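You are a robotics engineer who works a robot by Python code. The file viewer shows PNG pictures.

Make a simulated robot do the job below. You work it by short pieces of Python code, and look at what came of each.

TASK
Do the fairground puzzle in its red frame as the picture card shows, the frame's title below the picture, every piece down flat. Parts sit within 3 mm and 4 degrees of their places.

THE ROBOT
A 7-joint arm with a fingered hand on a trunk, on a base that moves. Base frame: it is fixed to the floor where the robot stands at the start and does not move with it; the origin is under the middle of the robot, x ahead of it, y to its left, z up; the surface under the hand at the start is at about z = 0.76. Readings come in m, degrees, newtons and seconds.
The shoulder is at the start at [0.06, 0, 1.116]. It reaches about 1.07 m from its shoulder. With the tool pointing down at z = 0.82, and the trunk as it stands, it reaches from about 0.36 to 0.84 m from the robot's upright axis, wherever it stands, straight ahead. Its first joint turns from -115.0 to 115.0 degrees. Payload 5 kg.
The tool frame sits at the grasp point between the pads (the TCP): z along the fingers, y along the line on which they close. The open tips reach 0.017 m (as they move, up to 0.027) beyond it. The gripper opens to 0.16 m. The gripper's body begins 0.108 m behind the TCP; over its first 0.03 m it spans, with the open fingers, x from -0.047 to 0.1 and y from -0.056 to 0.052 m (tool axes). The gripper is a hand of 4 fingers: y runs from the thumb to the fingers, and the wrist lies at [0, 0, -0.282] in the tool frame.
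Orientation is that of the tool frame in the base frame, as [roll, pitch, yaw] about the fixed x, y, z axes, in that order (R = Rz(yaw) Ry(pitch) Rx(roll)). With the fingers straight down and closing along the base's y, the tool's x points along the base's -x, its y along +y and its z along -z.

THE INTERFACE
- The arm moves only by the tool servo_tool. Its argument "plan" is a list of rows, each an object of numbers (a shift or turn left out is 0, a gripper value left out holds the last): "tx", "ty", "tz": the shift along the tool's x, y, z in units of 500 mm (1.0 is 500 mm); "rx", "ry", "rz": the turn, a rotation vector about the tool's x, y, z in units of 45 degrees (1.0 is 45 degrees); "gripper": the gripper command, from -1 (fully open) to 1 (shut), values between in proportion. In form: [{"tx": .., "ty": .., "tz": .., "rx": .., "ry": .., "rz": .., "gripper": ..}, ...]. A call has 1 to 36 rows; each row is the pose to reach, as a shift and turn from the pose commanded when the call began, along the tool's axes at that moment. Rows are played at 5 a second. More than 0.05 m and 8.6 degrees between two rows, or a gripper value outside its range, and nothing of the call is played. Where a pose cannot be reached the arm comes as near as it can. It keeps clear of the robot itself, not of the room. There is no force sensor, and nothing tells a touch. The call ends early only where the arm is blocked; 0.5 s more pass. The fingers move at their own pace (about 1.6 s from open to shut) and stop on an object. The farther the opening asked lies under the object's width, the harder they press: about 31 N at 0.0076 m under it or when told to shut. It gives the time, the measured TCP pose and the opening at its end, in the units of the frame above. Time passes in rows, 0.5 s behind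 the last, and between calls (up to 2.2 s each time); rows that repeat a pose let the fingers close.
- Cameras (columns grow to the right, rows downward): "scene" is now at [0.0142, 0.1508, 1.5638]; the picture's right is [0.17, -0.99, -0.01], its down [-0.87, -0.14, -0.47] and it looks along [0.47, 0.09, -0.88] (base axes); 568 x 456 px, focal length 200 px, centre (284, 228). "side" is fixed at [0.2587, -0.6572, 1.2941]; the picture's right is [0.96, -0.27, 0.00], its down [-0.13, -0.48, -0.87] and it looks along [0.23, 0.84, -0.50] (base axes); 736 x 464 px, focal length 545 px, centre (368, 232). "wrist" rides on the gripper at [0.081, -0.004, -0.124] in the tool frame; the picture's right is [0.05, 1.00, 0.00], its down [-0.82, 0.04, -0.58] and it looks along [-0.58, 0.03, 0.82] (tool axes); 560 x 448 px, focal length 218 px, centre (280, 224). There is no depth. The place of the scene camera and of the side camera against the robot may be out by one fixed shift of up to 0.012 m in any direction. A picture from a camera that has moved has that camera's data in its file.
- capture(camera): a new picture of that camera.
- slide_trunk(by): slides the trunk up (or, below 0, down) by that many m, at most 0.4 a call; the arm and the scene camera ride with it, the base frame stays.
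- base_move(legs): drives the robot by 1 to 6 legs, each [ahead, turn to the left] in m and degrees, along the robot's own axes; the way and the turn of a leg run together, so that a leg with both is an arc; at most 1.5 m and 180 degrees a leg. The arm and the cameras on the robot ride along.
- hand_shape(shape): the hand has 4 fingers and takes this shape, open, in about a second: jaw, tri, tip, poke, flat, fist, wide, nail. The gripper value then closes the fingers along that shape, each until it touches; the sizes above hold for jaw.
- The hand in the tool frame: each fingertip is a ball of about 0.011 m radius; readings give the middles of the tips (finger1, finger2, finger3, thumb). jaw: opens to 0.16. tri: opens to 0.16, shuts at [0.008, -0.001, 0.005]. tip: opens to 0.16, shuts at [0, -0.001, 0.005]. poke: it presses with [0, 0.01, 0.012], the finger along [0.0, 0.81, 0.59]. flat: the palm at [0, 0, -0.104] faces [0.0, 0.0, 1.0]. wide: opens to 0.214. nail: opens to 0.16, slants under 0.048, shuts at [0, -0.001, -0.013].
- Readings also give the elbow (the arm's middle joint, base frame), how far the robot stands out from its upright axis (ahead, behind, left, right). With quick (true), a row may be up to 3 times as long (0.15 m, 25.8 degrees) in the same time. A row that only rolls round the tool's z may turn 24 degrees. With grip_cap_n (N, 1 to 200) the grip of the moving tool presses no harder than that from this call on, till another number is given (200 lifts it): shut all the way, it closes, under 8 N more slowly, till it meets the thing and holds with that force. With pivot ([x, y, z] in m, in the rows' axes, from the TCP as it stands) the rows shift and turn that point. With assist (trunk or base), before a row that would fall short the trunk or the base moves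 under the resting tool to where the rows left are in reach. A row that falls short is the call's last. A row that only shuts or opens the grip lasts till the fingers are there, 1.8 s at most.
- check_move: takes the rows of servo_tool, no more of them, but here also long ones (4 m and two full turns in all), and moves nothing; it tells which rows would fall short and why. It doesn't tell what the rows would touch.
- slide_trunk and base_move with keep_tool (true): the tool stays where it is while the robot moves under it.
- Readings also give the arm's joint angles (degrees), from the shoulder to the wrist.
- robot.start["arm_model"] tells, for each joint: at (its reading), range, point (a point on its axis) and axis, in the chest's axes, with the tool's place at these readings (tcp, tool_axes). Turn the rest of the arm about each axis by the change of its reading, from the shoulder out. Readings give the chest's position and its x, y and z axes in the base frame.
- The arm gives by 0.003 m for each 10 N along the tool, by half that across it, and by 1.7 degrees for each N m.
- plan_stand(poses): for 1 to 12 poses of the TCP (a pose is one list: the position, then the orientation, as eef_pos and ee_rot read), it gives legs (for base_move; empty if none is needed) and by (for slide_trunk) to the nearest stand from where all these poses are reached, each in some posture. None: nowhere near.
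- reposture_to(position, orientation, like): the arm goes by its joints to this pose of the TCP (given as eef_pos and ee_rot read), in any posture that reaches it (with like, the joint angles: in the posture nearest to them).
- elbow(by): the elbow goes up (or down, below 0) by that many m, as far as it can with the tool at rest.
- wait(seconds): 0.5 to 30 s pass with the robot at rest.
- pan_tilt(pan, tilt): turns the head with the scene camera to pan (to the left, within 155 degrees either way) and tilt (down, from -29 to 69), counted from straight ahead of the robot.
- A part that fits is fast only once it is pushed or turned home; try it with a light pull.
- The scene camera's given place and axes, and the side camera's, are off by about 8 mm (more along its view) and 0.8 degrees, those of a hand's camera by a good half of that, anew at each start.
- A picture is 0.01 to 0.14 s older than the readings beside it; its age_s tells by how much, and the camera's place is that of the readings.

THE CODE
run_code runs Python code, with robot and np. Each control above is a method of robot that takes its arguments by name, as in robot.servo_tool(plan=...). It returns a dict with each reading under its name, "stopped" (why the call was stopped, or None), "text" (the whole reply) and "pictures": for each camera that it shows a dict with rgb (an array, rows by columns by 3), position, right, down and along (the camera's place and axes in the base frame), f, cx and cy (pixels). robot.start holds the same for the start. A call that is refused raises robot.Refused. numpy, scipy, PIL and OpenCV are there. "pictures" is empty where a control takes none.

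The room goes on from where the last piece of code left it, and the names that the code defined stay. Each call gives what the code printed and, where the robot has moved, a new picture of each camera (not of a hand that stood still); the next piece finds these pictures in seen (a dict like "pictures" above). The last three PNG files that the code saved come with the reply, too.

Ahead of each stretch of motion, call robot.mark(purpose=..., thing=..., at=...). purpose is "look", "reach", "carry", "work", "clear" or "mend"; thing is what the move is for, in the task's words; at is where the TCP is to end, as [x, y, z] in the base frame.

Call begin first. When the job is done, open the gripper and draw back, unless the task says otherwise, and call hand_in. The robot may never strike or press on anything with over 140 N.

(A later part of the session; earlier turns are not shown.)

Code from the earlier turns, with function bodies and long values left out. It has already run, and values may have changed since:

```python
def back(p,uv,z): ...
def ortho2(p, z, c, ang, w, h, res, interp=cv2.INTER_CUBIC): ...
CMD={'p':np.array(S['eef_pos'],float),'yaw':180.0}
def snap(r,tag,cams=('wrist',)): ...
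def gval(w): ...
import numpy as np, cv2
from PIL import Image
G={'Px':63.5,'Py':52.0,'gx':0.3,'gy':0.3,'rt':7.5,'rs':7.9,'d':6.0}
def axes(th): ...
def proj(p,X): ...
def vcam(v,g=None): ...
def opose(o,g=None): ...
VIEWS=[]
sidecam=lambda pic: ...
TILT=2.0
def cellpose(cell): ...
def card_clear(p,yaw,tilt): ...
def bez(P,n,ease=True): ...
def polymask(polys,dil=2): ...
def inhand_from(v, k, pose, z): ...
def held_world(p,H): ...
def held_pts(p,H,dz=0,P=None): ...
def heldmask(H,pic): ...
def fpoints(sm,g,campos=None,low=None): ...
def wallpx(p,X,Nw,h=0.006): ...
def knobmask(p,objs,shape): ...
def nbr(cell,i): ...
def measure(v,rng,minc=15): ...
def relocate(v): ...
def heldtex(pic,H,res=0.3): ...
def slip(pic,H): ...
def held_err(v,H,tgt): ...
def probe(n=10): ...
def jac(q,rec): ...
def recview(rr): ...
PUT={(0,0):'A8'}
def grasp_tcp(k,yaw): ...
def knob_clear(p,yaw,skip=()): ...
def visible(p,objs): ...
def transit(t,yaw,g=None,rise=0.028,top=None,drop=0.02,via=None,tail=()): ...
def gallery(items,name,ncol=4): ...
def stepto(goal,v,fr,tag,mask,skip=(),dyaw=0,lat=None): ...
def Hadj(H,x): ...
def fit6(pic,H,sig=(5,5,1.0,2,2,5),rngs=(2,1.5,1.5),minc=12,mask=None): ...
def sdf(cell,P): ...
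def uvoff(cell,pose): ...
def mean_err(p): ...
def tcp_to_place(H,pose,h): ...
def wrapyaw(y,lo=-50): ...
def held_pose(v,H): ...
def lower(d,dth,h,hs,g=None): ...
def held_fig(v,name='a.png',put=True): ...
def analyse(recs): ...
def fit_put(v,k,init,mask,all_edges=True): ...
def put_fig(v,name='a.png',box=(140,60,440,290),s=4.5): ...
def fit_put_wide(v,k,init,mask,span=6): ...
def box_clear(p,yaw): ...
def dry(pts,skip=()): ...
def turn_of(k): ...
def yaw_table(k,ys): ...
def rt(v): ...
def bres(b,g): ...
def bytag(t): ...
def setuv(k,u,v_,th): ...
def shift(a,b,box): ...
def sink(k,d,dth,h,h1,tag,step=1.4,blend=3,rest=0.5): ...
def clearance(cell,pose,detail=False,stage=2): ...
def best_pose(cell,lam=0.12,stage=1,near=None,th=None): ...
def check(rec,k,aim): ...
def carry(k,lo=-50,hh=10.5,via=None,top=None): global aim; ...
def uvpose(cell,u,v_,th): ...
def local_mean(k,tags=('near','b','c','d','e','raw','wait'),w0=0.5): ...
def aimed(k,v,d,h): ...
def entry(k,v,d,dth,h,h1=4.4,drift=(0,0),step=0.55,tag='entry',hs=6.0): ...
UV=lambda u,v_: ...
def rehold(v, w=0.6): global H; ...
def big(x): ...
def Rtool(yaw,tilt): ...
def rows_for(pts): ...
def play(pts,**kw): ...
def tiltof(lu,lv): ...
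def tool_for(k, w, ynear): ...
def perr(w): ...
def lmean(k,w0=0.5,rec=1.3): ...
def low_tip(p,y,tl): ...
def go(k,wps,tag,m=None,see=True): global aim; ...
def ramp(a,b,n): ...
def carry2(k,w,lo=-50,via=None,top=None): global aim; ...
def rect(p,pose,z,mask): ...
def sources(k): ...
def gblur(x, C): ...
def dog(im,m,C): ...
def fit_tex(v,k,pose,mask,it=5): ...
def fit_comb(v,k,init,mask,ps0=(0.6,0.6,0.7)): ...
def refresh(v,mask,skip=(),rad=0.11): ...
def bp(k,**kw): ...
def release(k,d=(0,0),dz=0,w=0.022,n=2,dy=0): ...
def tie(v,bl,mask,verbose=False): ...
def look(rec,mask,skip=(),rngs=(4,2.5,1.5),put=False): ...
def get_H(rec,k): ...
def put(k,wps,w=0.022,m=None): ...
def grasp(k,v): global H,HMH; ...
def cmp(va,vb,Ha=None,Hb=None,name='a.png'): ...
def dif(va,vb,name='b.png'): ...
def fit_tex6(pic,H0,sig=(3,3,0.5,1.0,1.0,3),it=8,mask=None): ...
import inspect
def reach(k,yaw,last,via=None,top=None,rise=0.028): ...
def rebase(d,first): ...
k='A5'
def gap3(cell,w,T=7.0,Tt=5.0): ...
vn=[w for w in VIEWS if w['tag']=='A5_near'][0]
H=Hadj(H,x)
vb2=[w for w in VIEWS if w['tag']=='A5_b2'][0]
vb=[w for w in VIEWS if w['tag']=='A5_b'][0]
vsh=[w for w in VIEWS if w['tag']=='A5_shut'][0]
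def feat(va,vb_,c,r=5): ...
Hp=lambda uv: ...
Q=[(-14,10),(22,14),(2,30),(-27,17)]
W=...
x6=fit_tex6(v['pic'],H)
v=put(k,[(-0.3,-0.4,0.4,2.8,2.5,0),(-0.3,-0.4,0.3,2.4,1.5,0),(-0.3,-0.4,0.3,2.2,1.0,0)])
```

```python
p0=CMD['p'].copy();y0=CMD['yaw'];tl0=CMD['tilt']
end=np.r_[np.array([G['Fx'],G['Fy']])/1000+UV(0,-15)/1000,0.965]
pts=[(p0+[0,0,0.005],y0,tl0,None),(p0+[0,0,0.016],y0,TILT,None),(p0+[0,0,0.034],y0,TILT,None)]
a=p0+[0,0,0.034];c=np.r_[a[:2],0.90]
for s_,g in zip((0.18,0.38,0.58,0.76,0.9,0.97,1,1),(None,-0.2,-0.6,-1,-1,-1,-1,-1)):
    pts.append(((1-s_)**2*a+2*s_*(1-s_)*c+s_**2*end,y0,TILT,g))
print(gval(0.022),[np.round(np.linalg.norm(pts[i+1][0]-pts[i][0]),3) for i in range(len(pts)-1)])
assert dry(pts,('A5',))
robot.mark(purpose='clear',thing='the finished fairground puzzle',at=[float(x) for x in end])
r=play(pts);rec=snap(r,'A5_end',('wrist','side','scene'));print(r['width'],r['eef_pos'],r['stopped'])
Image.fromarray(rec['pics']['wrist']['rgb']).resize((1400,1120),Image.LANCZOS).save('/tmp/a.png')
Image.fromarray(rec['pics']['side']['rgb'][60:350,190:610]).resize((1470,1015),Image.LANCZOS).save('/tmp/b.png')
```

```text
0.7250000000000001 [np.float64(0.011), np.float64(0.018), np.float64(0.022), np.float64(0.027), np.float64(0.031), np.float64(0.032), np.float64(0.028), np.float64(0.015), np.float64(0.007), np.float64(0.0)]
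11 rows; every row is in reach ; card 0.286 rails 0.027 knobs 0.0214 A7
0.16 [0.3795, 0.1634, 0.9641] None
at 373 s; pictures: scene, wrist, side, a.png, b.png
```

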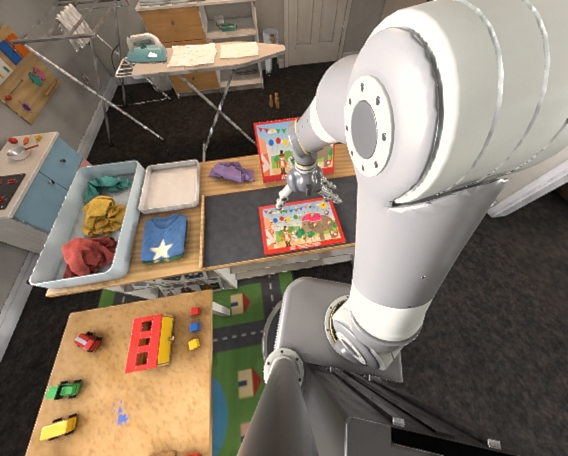

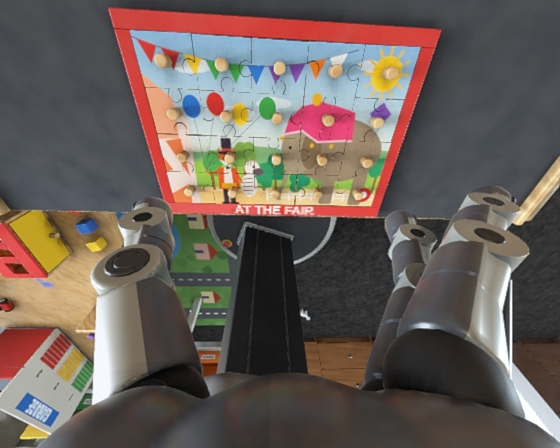

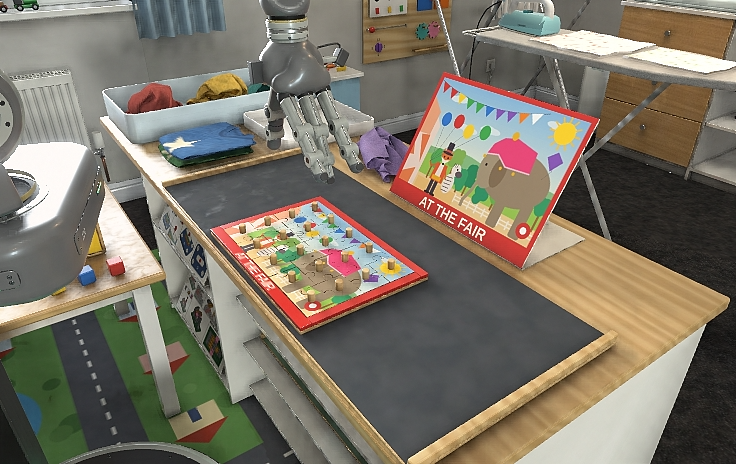

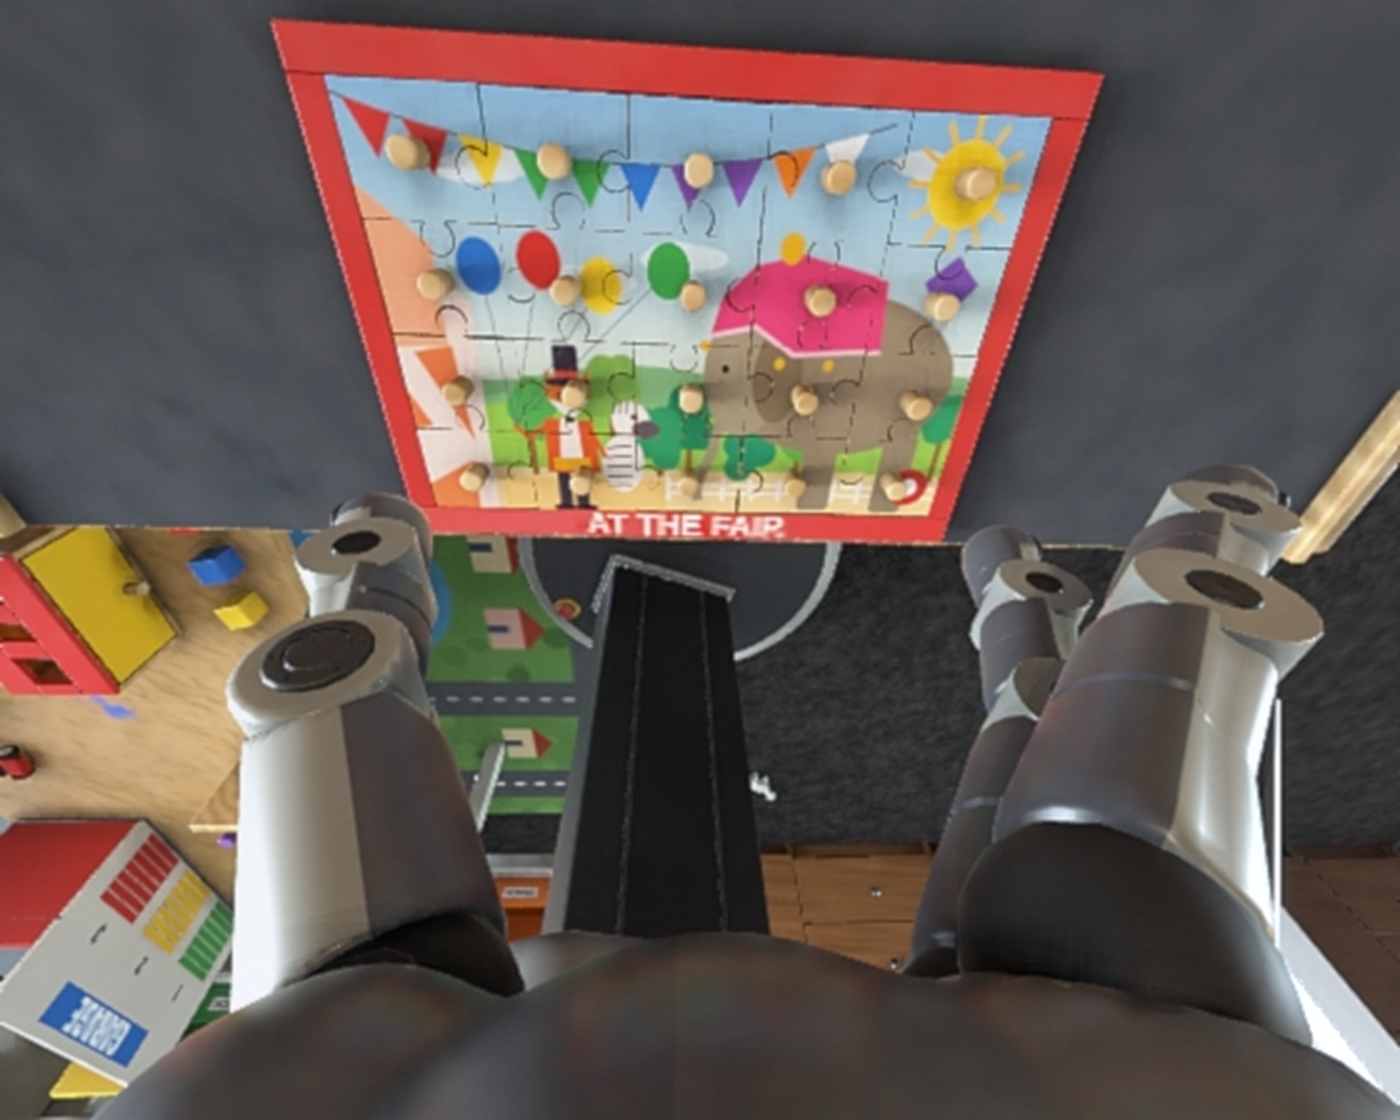

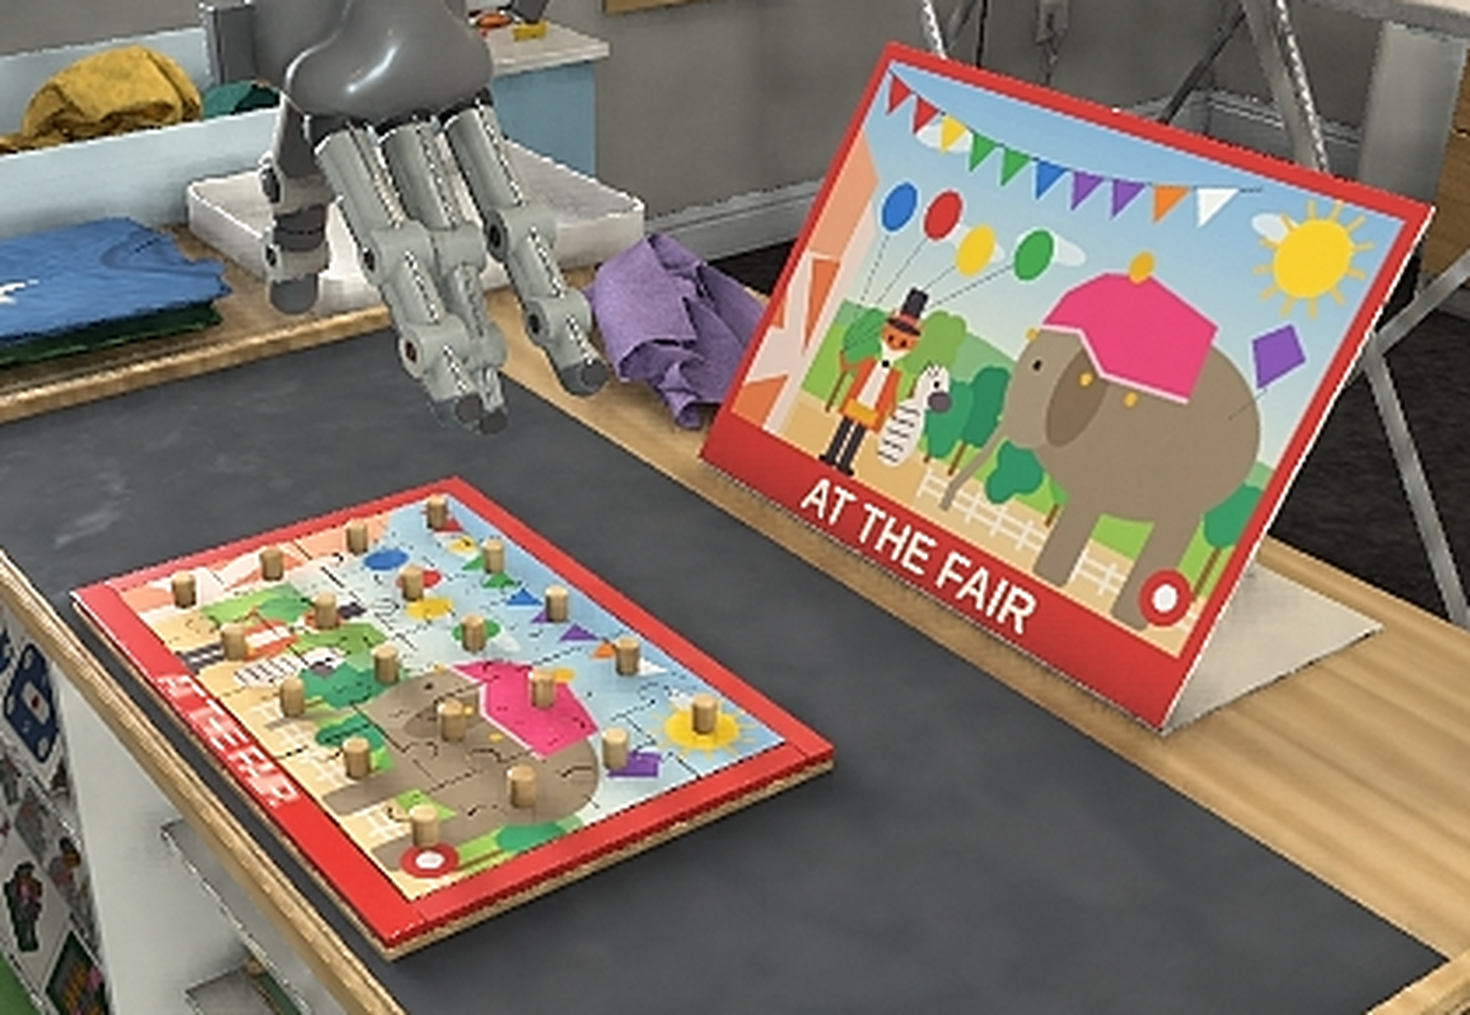

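```python
mk=np.zeros((448,560),bool);mk[195:,:175]=True;mk[180:,385:]=True;mk[218:]=True
v=look(rec,mk);pw=vcam(v)
res={}
for c in sorted(PUT):
    kk=PUT[c];o=opose(('put',kk)).copy()
    try:
        pt,I=fit_tex(v,kk,o,mk,it=8);sdv=np.sqrt(np.diag(np.linalg.inv(I+1e-4*np.eye(3))));res[kk]=pt
        print(kk,c,'final',uvoff(c,pt),'sd',sdv.round(2),'before',uvoff(c,o))
    except Exception as e: print(kk,c,'no fit',e,uvoff(c,o))
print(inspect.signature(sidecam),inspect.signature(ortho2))
ctr=np.array([G['Fx'],G['Fy']])/1000;ang=cellpose((0,0))[2]
A=ortho2(pw,G['zp']/1000,ctr,ang,0.37,0.27,0.00025)
Image.fromarray(A).save('/tmp/a.png')
```

```text
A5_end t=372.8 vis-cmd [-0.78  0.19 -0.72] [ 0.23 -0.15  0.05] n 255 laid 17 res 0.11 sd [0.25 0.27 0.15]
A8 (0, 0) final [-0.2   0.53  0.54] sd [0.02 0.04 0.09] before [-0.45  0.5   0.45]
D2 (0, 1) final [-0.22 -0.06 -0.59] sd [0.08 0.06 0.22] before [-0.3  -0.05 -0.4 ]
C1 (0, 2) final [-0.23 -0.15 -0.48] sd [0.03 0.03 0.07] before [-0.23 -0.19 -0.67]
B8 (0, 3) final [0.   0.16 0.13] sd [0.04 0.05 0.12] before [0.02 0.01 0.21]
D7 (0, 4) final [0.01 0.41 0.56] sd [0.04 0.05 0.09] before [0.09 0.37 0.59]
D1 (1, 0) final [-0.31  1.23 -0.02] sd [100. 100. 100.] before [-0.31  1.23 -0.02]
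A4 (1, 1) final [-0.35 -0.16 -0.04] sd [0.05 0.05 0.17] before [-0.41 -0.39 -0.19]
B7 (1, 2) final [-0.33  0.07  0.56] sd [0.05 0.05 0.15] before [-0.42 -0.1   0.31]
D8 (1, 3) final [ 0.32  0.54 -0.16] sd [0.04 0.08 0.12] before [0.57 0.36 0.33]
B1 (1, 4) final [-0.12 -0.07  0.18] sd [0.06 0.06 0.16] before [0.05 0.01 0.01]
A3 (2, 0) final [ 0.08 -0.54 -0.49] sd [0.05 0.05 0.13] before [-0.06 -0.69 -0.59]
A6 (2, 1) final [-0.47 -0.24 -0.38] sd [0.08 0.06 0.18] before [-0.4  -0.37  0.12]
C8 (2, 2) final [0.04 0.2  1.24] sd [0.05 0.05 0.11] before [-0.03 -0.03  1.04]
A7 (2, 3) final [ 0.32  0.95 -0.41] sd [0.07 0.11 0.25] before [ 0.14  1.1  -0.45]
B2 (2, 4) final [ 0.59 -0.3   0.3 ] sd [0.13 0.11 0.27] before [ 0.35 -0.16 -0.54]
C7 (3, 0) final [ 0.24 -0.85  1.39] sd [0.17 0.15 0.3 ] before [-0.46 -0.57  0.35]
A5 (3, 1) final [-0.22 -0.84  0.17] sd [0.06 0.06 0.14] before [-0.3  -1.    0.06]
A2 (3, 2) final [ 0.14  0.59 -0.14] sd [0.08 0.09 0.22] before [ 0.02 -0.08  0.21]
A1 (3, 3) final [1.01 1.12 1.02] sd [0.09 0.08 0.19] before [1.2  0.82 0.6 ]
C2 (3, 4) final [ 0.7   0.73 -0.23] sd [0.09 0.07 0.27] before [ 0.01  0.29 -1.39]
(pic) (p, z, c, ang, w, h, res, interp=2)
at 373 s; pictures: a.png
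```

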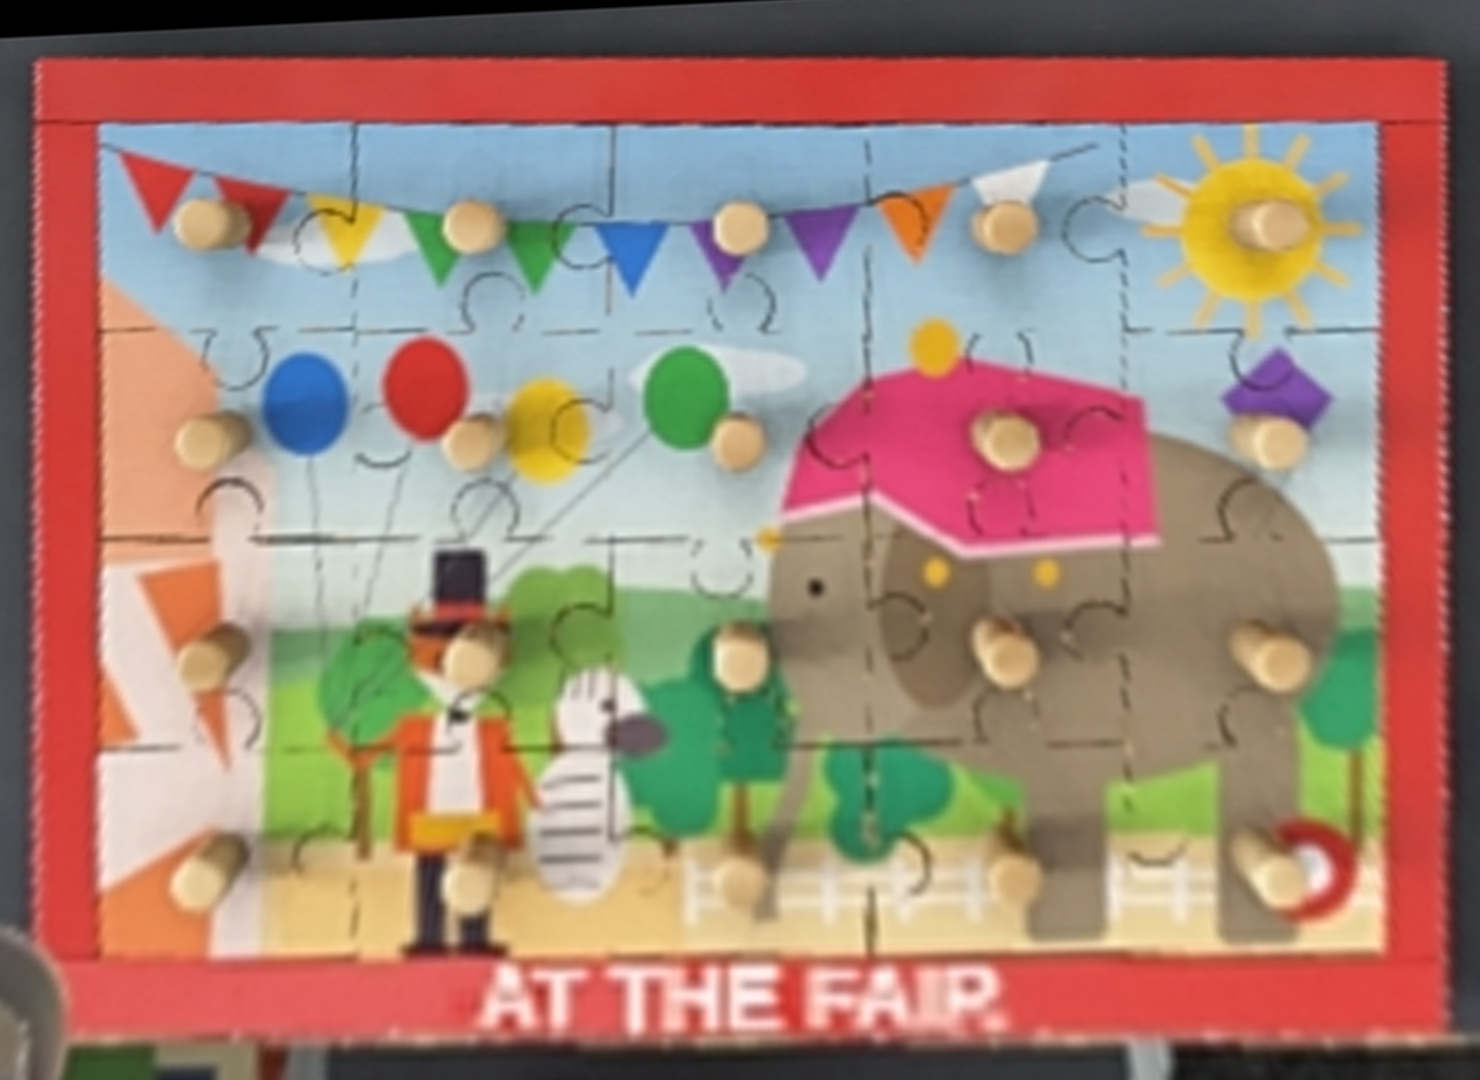

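```python
sc_=sidecam(rec['pics']['side']);res_=0.0005
A=ortho2(pw,G['zp']/1000,ctr,ang,0.37,0.27,res_).astype(np.float32);B=ortho2(sc_,G['zp']/1000,ctr,ang,0.37,0.27,res_).astype(np.float32)
hh,ww=A.shape[:2];ax=axes(ang)[:,:2]
def topx(xy): d=(np.asarray(xy)-ctr*1000)@ax.T;return np.c_[ww/2-0.5+d[:,0]/0.5,hh/2-0.5-d[:,1]/0.5]
km=np.zeros((hh,ww),np.uint8);t_=np.linspace(0,6.3,16)
for c in PUT:
    cp=cellpose(c)[:2];ring=cp+8*np.c_[np.cos(t_),np.sin(t_)]
    for cam in(pw,sc_):
        top=back(cam,proj(cam,np.c_[ring,np.full(16,G['zp']+19)]/1000),G['zp']/1000)[:,:2]*1000
        cv2.fillConvexPoly(km,cv2.convexHull(topx(np.vstack([ring,top])).astype(np.int32)),1)
def ft_(I,s): 
    L=np.log(I+15);L=L-L.mean(2,keepdims=True)*0.7;return cv2.GaussianBlur(L,(0,0),s)-cv2.GaussianBlur(L,(0,0),9)
FA,FB=ft_(A,2.8),ft_(B,2.0);out={};yy_,xx_=np.mgrid[:hh,:ww].astype(np.float32)
for c in sorted(PUT):
    cp=cellpose(c)[:2];q=topx([cp])[0];m=(abs(xx_-q[0])<60)&(abs(yy_-q[1])<48)&(km==0)
    d=cp-sc_['position'][:2]*1000;dz=sc_['position'][2]*1000-G['zp'];e=(d/dz)@ax.T;e=np.array([e[0],-e[1]])/0.5
    def cost(h):
        s=cv2.remap(FB,xx_+np.float32(e[0]*h),yy_+np.float32(e[1]*h),cv2.INTER_LINEAR)[m];a=FA[m];return -(a*s).sum()/np.sqrt((a*a).sum()*(s*s).sum())
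    hs=np.arange(-4,6,0.1);cs_=[cost(h) for h in hs];out[c]=(hs[int(np.argmin(cs_))],-min(cs_))
M_=np.array([[out[(i,j)][0] for j in range(5)] for i in range(4)]);print('height over seat, mm\n',M_.round(1));print('match\n',np.array([[out[(i,j)][1] for j in range(5)] for i in range(4)]).round(2))
Image.fromarray(np.vstack([A,B]).clip(0,255).astype(np.uint8)).resize((int(ww*1.4),int(hh*2.8)),Image.LANCZOS).save('/tmp/a.png')
```

```text
height over seat, mm
 [[-4.   0.2 -0.5 -2.9 -2.4]
 [ 5.8  5.9  4.4 -4.   5.9]
 [-0.3 -4.   5.9 -1.8  5.7]
 [ 5.9  5.9  5.9 -4.  -4. ]]
match
 [[0.34 0.24 0.31 0.41 0.08]
 [0.11 0.08 0.2  0.24 0.34]
 [0.07 0.1  0.08 0.32 0.66]
 [0.11 0.32 0.13 0.3  0.16]]
at 373 s; pictures: a.png
```

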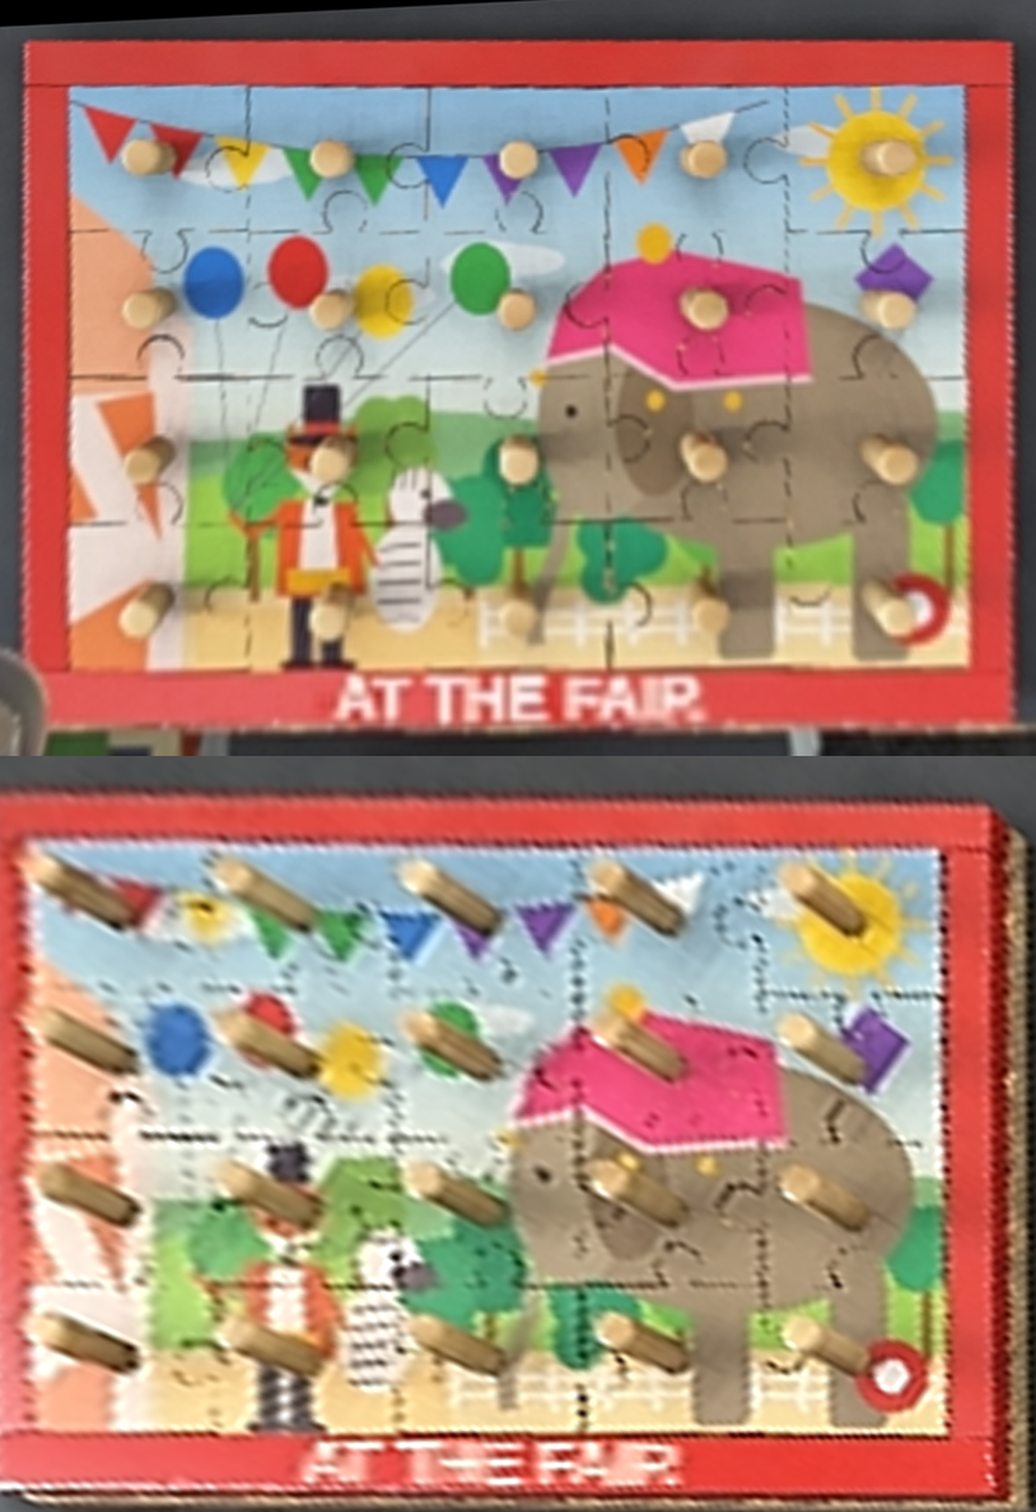

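```python
cs=lambda P:np.array(P,np.float32)/1.4
src_=cs([[69,86],[967,86],[968,666],[69,668]]);dst_=cs([[22,838-756],[944,849-756],[948,1434-756],[30,1432-756]])
Hm=cv2.getPerspectiveTransform(src_,dst_).astype(np.float32)
kmA=np.zeros((hh,ww),np.uint8)
for c in PUT:
    cp=cellpose(c)[:2];ring=cp+8*np.c_[np.cos(t_),np.sin(t_)]
    for cam in(pw,sc_):
        top=back(cam,proj(cam,np.c_[ring,np.full(16,G['zp']+17)]/1000),G['zp']/1000)[:,:2]*1000
        cv2.fillConvexPoly(kmA,cv2.convexHull(topx(np.vstack([ring,top])).astype(np.int32)),1)
inside=(xx_>35)&(xx_<705)&(yy_>45)&(yy_<500)&(kmA==0)
def chrom(I,s):
    L=np.log(I+15);L=L-L.mean(2,keepdims=True)*0.8;return cv2.GaussianBlur(L,(0,0),s)-cv2.GaussianBlur(L,(0,0),10)
FA,FB=chrom(A,3.0),chrom(B,2.2)
def warpB(x): return cv2.warpPerspective(FB,cv2.getPerspectiveTransform(src_,(dst_+x.reshape(4,2)).astype(np.float32)),(ww,hh),flags=cv2.INTER_LINEAR|cv2.WARP_INVERSE_MAP)
def rr_(x): return (warpB(x)-FA)[inside][::3].ravel()
x=np.zeros(8)
for it in range(10):
    r0=rr_(x);J=np.stack([(rr_(x+np.eye(8)[i]*0.5)-rr_(x-np.eye(8)[i]*0.5)) for i in range(8)],1);x=x-np.linalg.lstsq(J,r0,rcond=None)[0]
print(x.round(1));FW=warpB(x)
for c in sorted(PUT):
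    cp=cellpose(c)[:2];q=topx([cp])[0];m=(abs(xx_-q[0])<62)&(abs(yy_-q[1])<50)&(kmA==0)
    d=cp-sc_['position'][:2]*1000;dz=sc_['position'][2]*1000-G['zp'];e=(d/dz)@ax.T;e=np.array([e[0],-e[1]])/0.5
    def cost(h):
        s=cv2.remap(FW,xx_+np.float32(e[0]*h),yy_+np.float32(e[1]*h),cv2.INTER_LINEAR)[m];a=FA[m];return -(a*s).sum()/np.sqrt((a*a).sum()*(s*s).sum())
    hs=np.arange(-4,6,0.1);cs_=[cost(h) for h in hs];out[c]=(hs[int(np.argmin(cs_))],-min(cs_))
print('height against the common plane, mm\n',np.array([[out[(i,j)][0] for j in range(5)] for i in range(4)]).round(1));print('match\n',np.array([[out[(i,j)][1] for j in range(5)] for i in range(4)]).round(2))
BW=cv2.warpPerspective(B,cv2.getPerspectiveTransform(src_,(dst_+x.reshape(4,2)).astype(np.float32)),(ww,hh),flags=cv2.INTER_LINEAR|cv2.WARP_INVERSE_MAP)
Image.fromarray((0.5*A+0.5*BW).clip(0,255).astype(np.uint8)).resize((ww*2,hh*2),Image.LANCZOS).save('/tmp/a.png')
```

```text
[ 3.5  1.  -2.   0.4 -1.6 -0.7  2.1 -1.5]
height against the common plane, mm
 [[ 0.  -0.1 -0.1 -0.1  0. ]
 [-0.2 -0.3  0.1  0.1 -0.1]
 [ 0.1 -0.1 -0.1  0.2 -0.3]
 [ 0.1  0.1  0.2 -0.4 -0.2]]
match
 [[0.94 0.87 0.91 0.93 0.96]
 [0.88 0.9  0.87 0.9  0.92]
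 [0.88 0.82 0.76 0.83 0.97]
 [0.78 0.83 0.78 0.81 0.95]]
at 373 s; pictures: a.png
```

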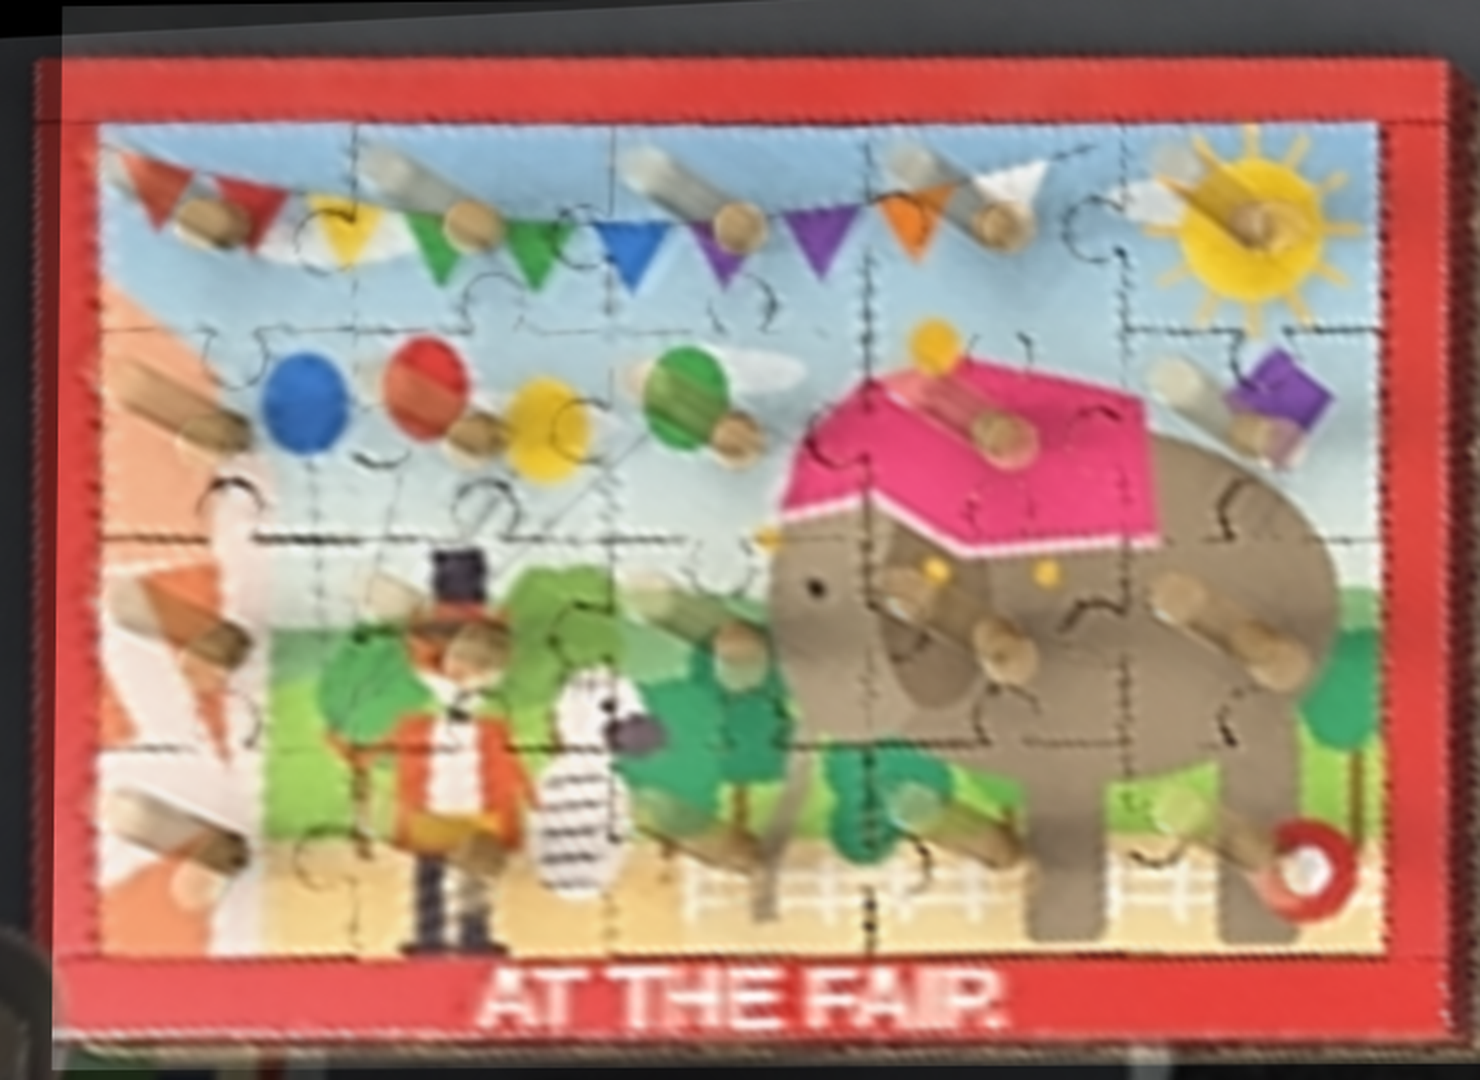

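Request:
hand_in()

```text
Handed in.
```

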